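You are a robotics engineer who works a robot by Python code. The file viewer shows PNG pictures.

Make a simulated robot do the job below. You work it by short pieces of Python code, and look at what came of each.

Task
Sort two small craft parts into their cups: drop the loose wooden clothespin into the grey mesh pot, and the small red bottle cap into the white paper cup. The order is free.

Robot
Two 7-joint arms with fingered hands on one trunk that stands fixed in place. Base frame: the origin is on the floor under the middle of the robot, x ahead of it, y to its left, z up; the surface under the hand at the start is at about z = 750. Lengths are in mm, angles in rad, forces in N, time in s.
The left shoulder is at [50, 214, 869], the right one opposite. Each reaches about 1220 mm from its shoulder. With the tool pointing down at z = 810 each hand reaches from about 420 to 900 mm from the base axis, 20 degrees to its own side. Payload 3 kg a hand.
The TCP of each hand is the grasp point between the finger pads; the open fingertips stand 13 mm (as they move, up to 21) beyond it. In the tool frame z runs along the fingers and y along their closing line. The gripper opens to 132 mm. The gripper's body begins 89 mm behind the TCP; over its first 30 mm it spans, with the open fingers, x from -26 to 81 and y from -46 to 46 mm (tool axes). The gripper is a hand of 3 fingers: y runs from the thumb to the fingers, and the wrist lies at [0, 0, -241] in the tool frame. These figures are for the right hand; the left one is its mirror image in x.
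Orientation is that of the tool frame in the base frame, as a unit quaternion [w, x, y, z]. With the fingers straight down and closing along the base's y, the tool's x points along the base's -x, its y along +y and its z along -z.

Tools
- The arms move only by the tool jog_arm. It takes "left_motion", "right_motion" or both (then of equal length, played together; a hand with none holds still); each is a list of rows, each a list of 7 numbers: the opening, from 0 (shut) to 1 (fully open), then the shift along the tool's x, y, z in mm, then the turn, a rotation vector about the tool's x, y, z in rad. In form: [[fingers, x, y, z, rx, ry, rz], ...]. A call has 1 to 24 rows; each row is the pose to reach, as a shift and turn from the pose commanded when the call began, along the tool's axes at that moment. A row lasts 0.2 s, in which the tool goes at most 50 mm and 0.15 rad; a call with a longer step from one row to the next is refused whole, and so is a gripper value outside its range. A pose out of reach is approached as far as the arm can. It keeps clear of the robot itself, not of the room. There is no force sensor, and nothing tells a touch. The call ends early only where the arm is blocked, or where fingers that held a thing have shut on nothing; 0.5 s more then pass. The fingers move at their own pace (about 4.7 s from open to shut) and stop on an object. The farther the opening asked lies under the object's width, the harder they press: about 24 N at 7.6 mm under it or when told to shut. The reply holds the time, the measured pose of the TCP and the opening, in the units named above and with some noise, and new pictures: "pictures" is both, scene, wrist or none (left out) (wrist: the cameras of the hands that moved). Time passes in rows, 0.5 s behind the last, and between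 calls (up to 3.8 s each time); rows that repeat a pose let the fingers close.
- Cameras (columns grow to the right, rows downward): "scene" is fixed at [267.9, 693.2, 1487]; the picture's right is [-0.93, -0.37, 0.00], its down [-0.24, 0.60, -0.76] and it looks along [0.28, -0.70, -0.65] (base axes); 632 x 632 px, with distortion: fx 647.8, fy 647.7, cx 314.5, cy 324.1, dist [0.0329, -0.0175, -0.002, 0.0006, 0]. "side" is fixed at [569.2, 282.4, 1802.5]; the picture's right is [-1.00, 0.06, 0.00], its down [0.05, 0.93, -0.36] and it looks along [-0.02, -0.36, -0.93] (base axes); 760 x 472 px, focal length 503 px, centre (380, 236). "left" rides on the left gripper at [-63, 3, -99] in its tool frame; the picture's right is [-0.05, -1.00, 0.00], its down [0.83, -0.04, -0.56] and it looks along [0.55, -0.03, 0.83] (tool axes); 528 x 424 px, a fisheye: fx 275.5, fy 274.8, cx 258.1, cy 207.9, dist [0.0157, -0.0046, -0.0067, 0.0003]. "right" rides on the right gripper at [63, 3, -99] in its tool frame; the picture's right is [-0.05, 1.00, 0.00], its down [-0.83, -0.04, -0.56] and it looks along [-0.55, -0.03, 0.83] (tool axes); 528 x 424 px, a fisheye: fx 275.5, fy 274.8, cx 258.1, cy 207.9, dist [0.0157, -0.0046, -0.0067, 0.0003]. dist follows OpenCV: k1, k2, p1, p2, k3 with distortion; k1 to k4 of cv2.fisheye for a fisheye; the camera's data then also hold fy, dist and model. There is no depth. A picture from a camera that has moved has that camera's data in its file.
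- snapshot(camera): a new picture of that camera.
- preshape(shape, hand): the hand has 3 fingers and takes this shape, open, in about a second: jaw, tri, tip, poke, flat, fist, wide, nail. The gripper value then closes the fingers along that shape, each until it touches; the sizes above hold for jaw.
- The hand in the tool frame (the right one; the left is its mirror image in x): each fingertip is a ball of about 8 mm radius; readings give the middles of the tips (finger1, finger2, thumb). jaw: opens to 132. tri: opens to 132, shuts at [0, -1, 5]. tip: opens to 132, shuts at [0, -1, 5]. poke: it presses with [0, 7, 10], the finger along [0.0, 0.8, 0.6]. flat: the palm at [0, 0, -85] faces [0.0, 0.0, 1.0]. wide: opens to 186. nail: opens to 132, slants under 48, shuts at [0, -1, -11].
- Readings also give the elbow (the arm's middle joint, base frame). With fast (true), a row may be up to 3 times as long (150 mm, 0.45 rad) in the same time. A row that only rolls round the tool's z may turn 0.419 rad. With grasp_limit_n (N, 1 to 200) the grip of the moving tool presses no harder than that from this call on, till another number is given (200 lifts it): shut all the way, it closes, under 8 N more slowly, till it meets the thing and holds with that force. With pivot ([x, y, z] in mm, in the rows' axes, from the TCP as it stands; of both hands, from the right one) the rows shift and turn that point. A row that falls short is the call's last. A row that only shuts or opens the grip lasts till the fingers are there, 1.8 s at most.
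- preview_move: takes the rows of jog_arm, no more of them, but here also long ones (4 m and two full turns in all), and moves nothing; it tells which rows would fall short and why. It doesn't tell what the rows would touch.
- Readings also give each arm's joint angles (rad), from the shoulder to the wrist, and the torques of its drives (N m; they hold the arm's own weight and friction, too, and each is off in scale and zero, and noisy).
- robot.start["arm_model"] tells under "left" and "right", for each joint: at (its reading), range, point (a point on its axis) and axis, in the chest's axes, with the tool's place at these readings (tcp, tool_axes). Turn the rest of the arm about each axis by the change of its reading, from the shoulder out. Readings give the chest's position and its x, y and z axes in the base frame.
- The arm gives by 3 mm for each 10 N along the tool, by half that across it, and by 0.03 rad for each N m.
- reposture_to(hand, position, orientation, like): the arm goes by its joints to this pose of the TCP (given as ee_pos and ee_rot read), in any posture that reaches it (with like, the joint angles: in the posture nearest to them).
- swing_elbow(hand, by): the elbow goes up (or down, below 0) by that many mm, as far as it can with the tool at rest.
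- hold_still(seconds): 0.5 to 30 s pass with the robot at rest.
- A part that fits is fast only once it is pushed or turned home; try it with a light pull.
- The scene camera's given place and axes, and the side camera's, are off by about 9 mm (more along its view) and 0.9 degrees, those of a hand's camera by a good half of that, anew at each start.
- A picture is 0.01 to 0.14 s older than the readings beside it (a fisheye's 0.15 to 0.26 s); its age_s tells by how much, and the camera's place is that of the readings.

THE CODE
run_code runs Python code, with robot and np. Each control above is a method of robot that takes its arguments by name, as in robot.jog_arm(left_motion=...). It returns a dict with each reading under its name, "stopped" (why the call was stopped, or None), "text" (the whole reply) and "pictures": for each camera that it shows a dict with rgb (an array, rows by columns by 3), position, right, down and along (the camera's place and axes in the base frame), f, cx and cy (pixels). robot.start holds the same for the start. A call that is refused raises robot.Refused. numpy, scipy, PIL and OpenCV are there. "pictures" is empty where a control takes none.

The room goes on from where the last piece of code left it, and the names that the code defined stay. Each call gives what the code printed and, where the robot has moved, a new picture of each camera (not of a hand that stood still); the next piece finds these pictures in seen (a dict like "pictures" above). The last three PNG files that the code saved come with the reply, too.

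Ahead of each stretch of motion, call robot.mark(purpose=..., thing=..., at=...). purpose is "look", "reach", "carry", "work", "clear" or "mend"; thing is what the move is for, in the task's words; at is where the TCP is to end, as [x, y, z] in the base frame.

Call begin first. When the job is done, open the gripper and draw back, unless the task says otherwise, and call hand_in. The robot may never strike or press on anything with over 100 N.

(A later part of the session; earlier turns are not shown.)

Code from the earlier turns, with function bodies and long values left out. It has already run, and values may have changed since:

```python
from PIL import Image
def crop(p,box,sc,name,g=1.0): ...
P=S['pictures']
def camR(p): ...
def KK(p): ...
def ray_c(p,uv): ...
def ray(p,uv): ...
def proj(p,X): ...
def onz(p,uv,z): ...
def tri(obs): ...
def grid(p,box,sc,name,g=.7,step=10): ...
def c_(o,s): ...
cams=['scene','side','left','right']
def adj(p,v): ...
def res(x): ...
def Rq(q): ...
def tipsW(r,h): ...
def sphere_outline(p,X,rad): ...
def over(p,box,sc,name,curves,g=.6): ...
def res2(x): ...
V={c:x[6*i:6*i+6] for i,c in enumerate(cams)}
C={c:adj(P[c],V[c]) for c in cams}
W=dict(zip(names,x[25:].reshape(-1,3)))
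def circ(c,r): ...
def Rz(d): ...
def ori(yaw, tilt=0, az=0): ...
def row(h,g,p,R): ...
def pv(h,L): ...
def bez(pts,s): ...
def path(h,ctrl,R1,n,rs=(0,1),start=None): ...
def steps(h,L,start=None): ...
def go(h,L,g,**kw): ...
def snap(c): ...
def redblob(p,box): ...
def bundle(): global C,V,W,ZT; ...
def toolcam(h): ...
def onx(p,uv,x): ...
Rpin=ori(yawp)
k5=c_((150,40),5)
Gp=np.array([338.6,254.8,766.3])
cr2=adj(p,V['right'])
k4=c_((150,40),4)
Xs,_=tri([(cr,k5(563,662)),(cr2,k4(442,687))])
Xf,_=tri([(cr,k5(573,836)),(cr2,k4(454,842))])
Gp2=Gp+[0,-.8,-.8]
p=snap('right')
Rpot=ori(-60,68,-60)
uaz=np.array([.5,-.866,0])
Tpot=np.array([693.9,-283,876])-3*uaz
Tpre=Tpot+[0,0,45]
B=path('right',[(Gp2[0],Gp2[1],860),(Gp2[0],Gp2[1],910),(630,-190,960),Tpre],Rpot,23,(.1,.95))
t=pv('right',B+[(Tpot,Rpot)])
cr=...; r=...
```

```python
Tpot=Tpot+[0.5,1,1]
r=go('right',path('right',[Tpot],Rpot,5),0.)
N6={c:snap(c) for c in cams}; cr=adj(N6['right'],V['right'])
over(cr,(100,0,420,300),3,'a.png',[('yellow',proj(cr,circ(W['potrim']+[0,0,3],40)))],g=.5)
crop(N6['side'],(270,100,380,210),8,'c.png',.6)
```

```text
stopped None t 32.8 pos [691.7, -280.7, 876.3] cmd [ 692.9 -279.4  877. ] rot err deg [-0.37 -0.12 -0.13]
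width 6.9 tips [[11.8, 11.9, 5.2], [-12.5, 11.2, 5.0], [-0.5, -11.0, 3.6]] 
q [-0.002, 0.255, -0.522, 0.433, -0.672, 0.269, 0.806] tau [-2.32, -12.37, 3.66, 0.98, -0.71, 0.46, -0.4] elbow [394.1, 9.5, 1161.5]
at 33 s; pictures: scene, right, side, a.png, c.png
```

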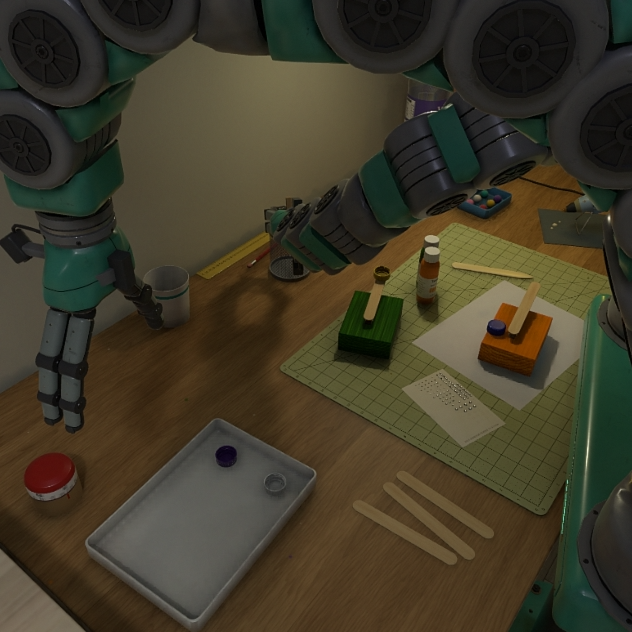

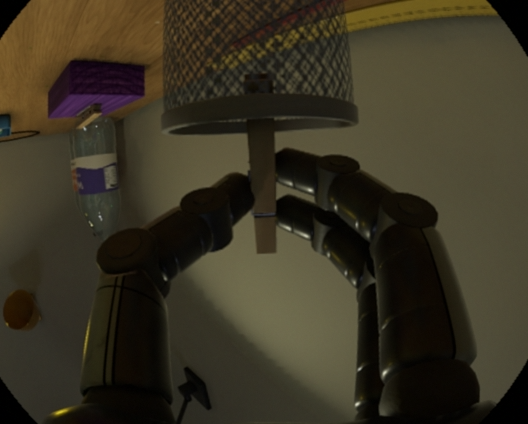

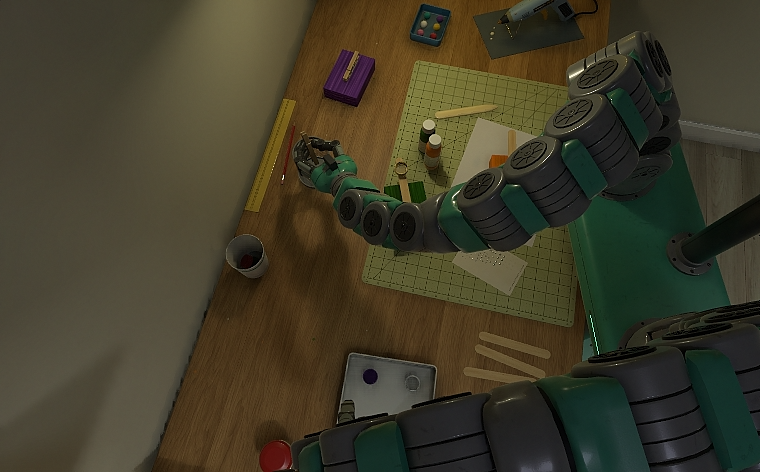

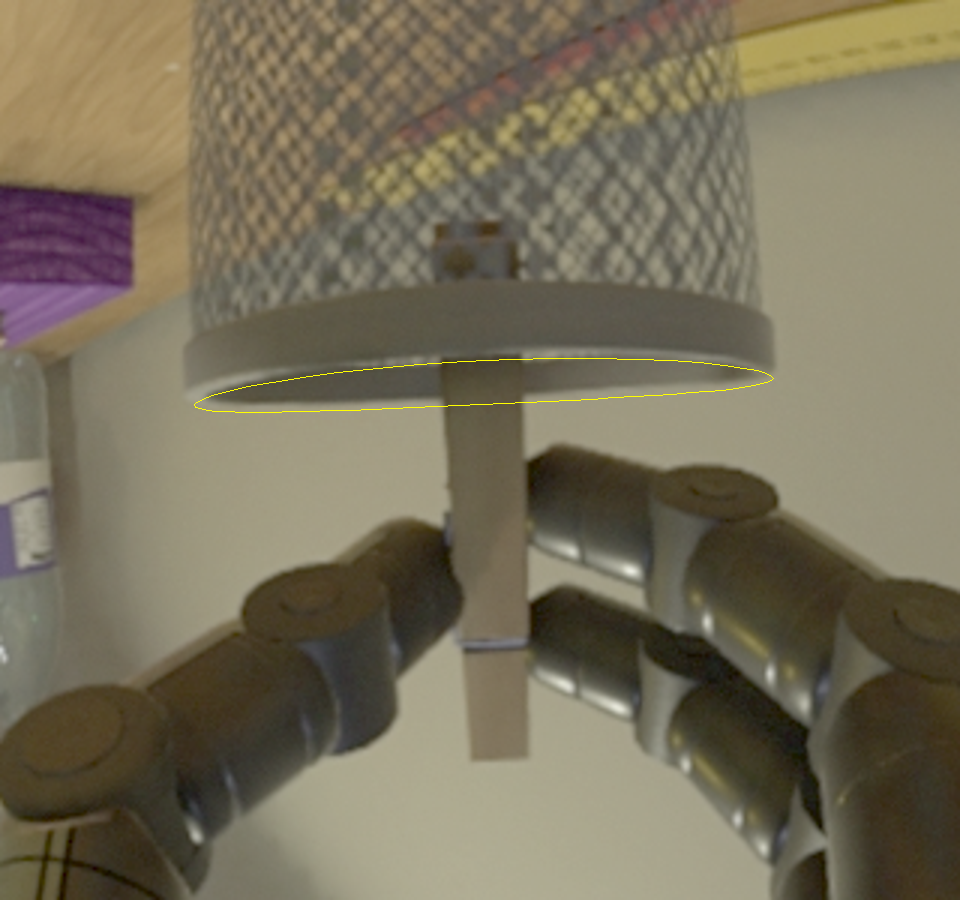

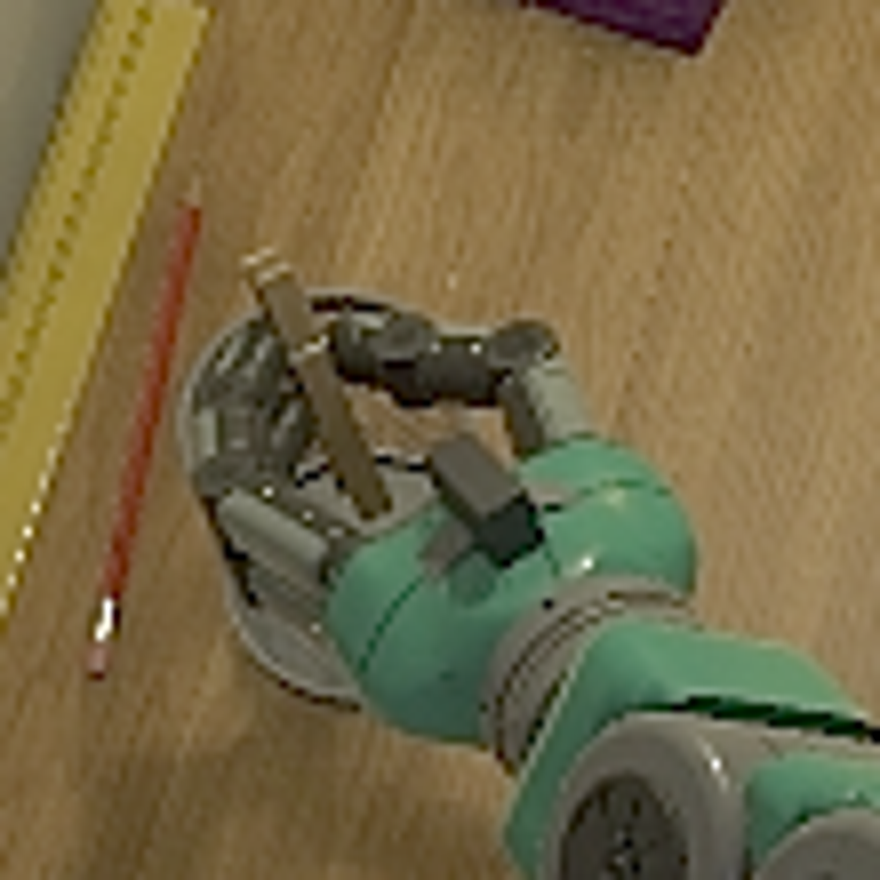

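```python
Rpk=np.array([590.,-180.,1030.])
robot.mark(purpose='clear',thing='loose wooden clothespin',at=Rpk.tolist())
r=go('right',[(Tpot,Rpot)],.24)
crop(snap('side'),(270,100,380,210),8,'c.png',.6)
```

```text
stopped None t 34.2 pos [691.7, -280.6, 876.5] cmd [ 692.9 -279.4  877. ] rot err deg [-0.21 -0.03 -0.06]
width 31.4 tips [[11.9, 24.1, 5.0], [-12.0, 24.3, 5.3], [-0.5, -25.5, 4.2]] 
q [-0.003, 0.255, -0.522, 0.433, -0.67, 0.269, 0.805] tau [-1.95, -12.56, 3.78, -0.07, -0.72, 0.42, -0.35] elbow [394.1, 9.5, 1161.5]
at 35 s; pictures: scene, right, side, c.png
```

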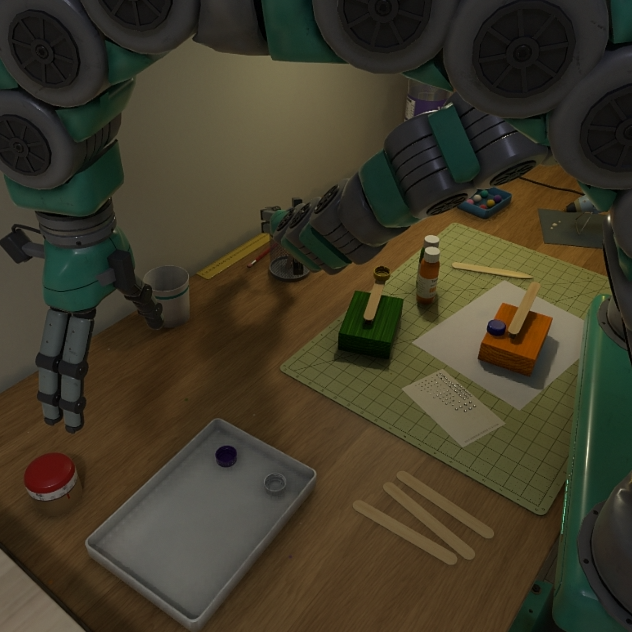

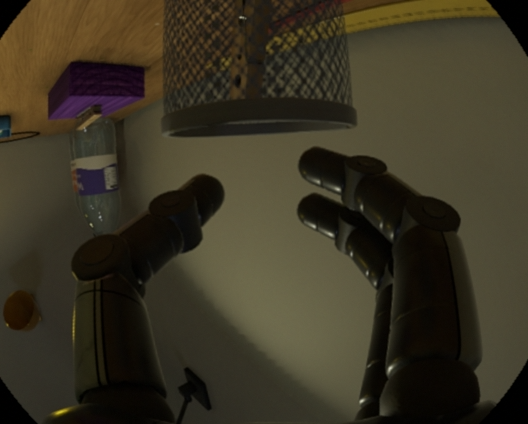

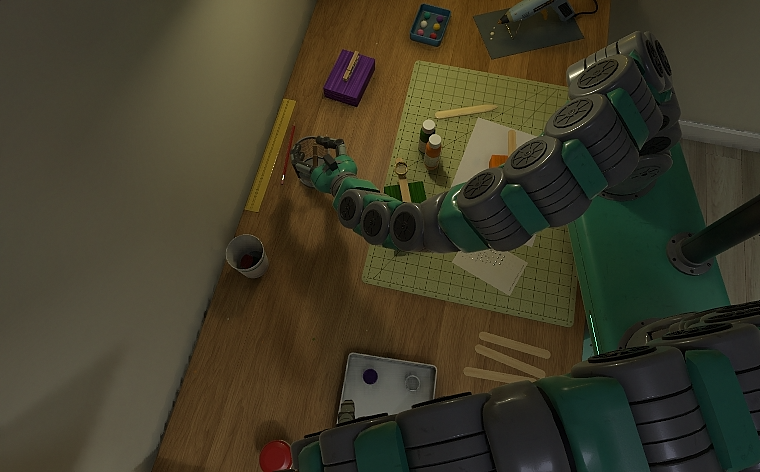

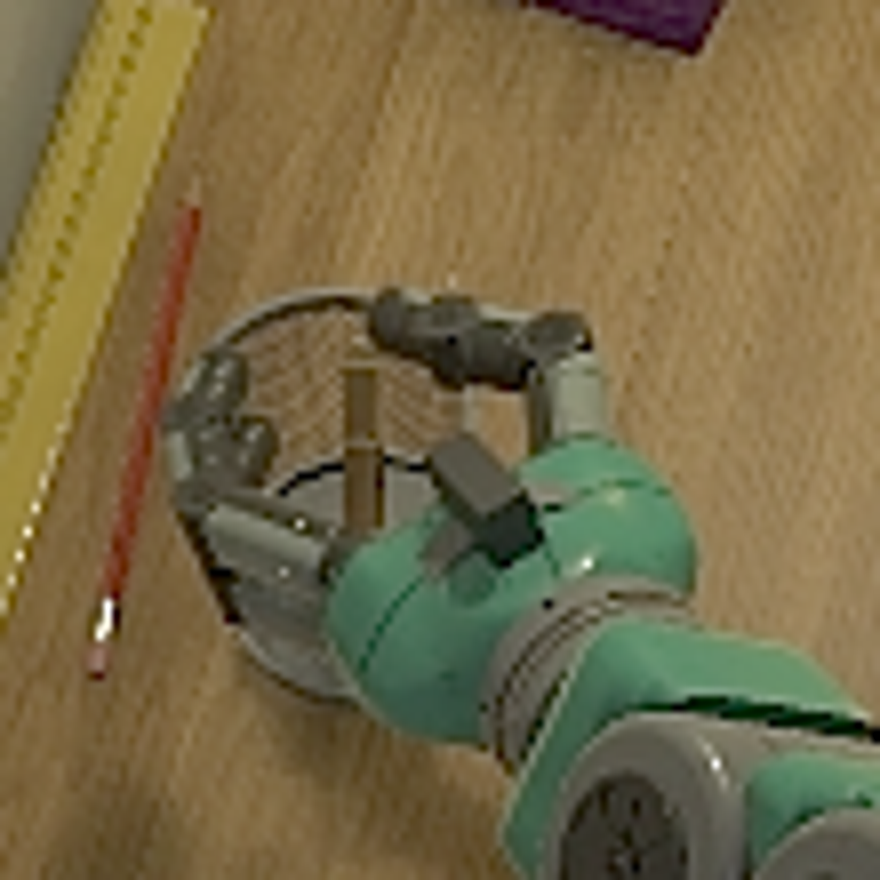

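```python
Rpk=np.array([550.,-210.,1030.]); RR=ori(-40,15,-60)
robot.mark(purpose='clear',thing='loose wooden clothespin',at=Rpk.tolist())
B=path('right',[Tpot+[-20,25,90],Rpk],RR,14,(.05,1)); print(steps('right',B))
t=pv('right',B); print(t)
if 'every row' in t:
    r=go('right',B,np.linspace(.29,1,14))
    E={c:snap(c) for c in cams}
    crop(E['side'],(200,110,380,300),5,'a.png',.6)
    crop(E['scene'],(120,170,420,350),4,'b.png',.6)
    d=[np.abs(E[c]['rgb'].astype(int)-P[c]['rgb']).clip(0,80)*3 for c in ['scene','side']]
    im=Image.new('RGB',(632+760,632));im.paste(Image.fromarray(d[0].astype(np.uint8)),(0,0));im.paste(Image.fromarray(d[1].astype(np.uint8)),(632,0));im.save('c.png')
```

```text
(np.float64(19.76748025673386), 0.11237840987178885)
every row is in reach
right fingertips at the last pose, as now bent (base frame): [[556.0, -187.0, 1020.0], [574.0, -202.0, 1026.0], [534.0, -231.0, 1028.0]]
stopped None t 37.8 pos [549.6, -211.3, 1027.8] cmd [ 550. -210. 1030.] rot err deg [-0.01  0.01  0.02]
width 125.3 tips [[11.8, 72.3, 6.2], [-12.1, 72.4, 5.6], [0.4, -74.7, 5.3]] 
q [-0.394, 0.054, 0.243, 0.426, -0.77, 0.429, -0.339] tau [-2.69, -11.43, -5.68, -1.55, -0.5, -0.33, -0.3] elbow [303.1, -237.7, 1416.1]
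at 38 s; pictures: scene, right, side, a.png, b.png, c.png
```

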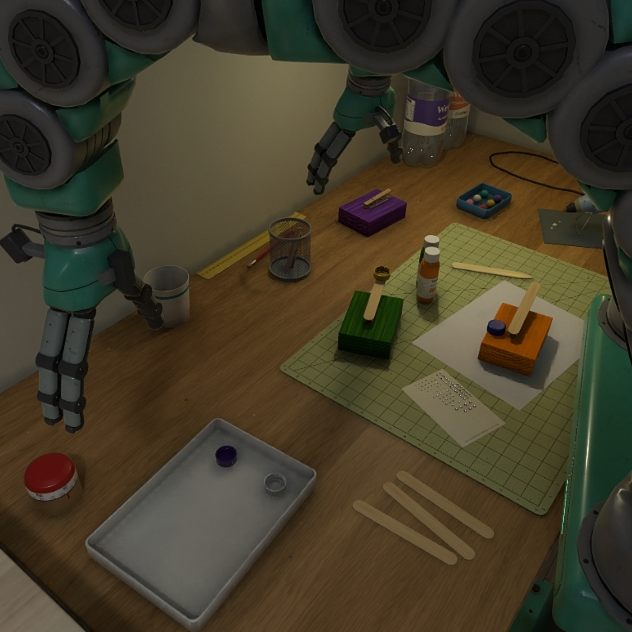

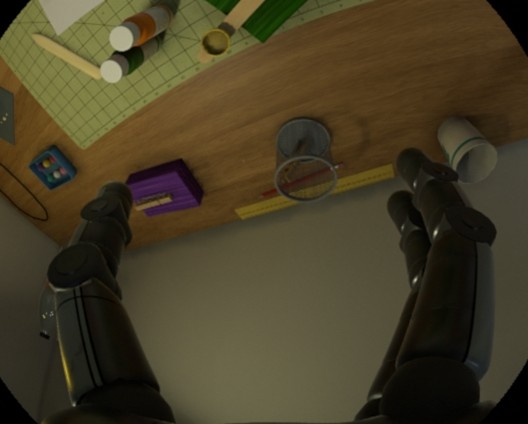

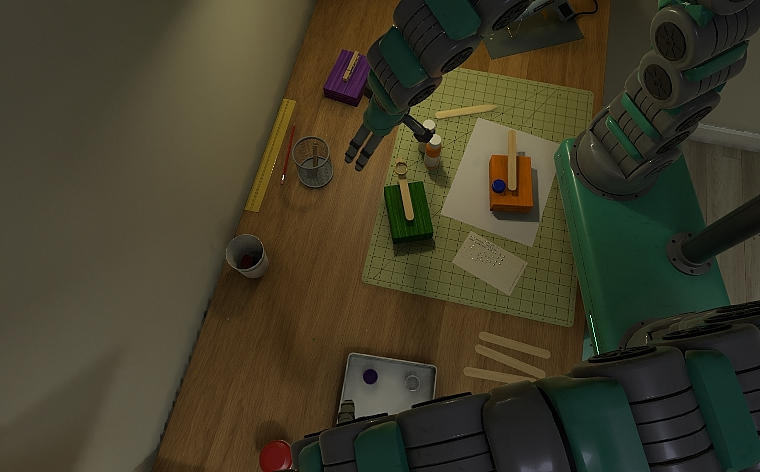

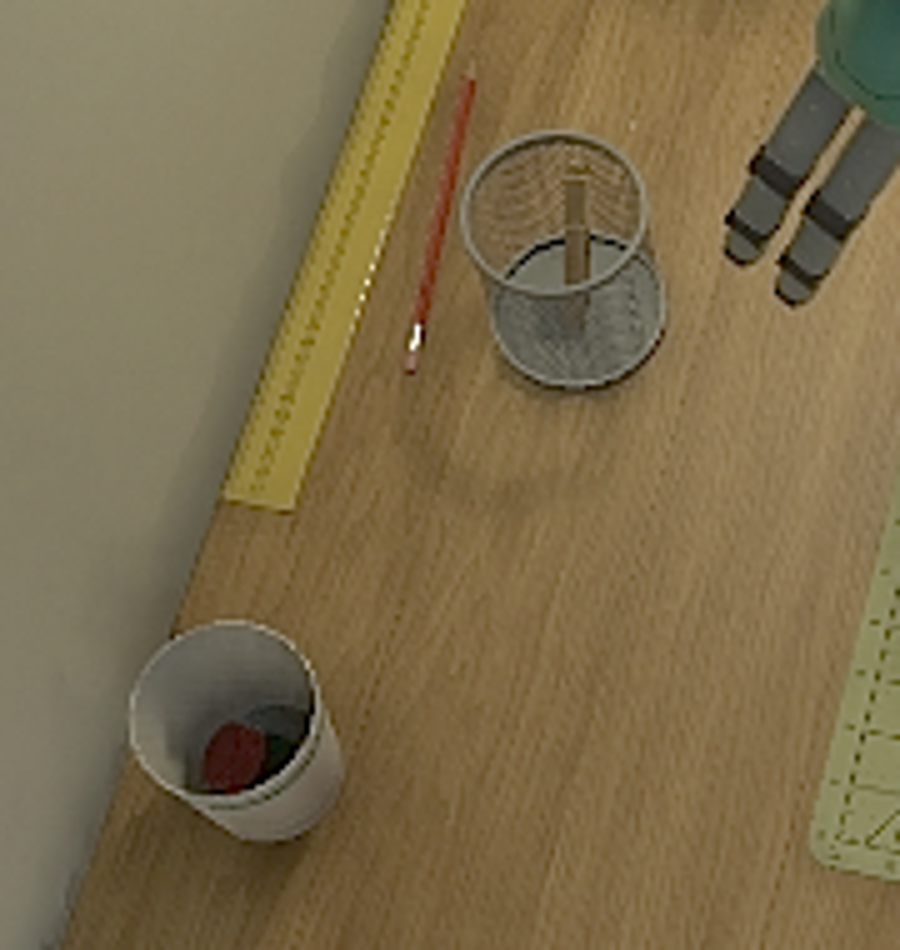

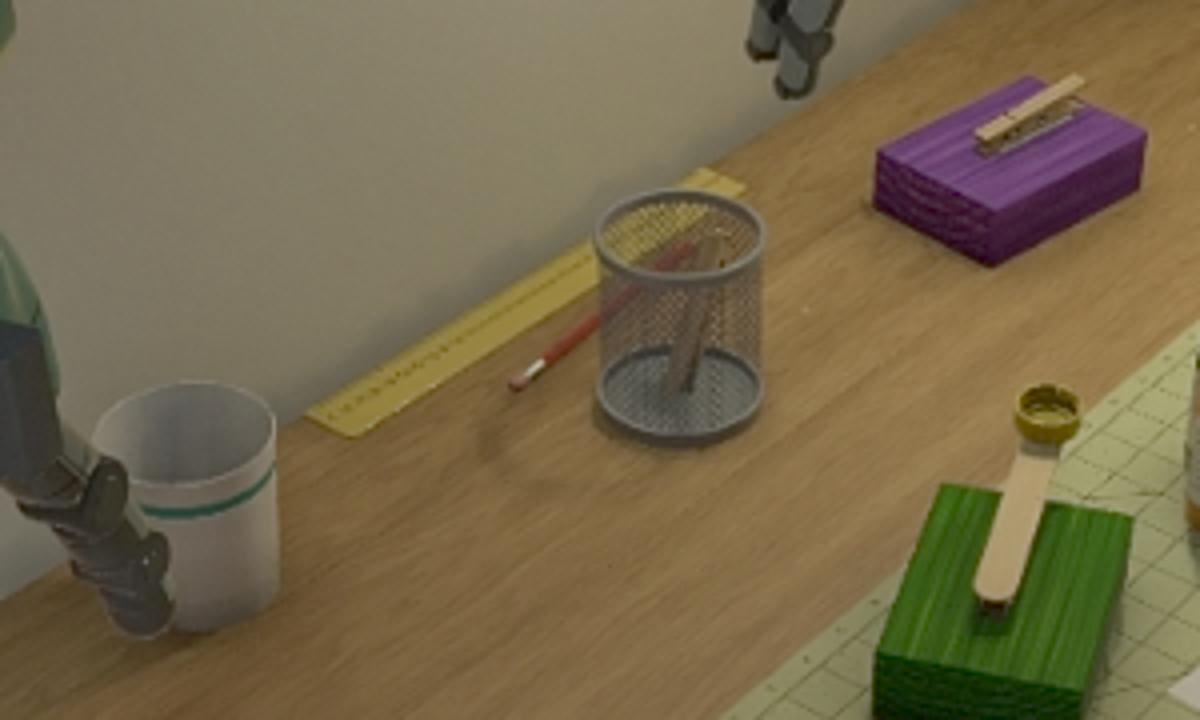

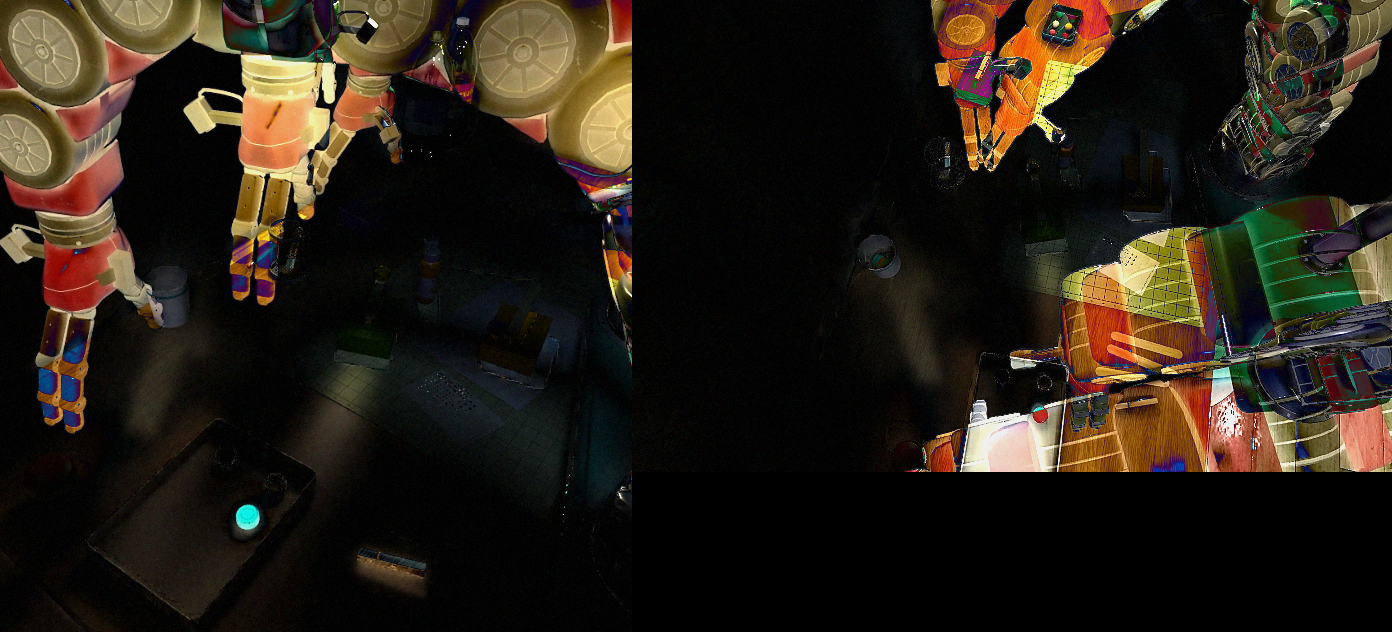

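Request:
hand_in()

```text
Handed in.
```

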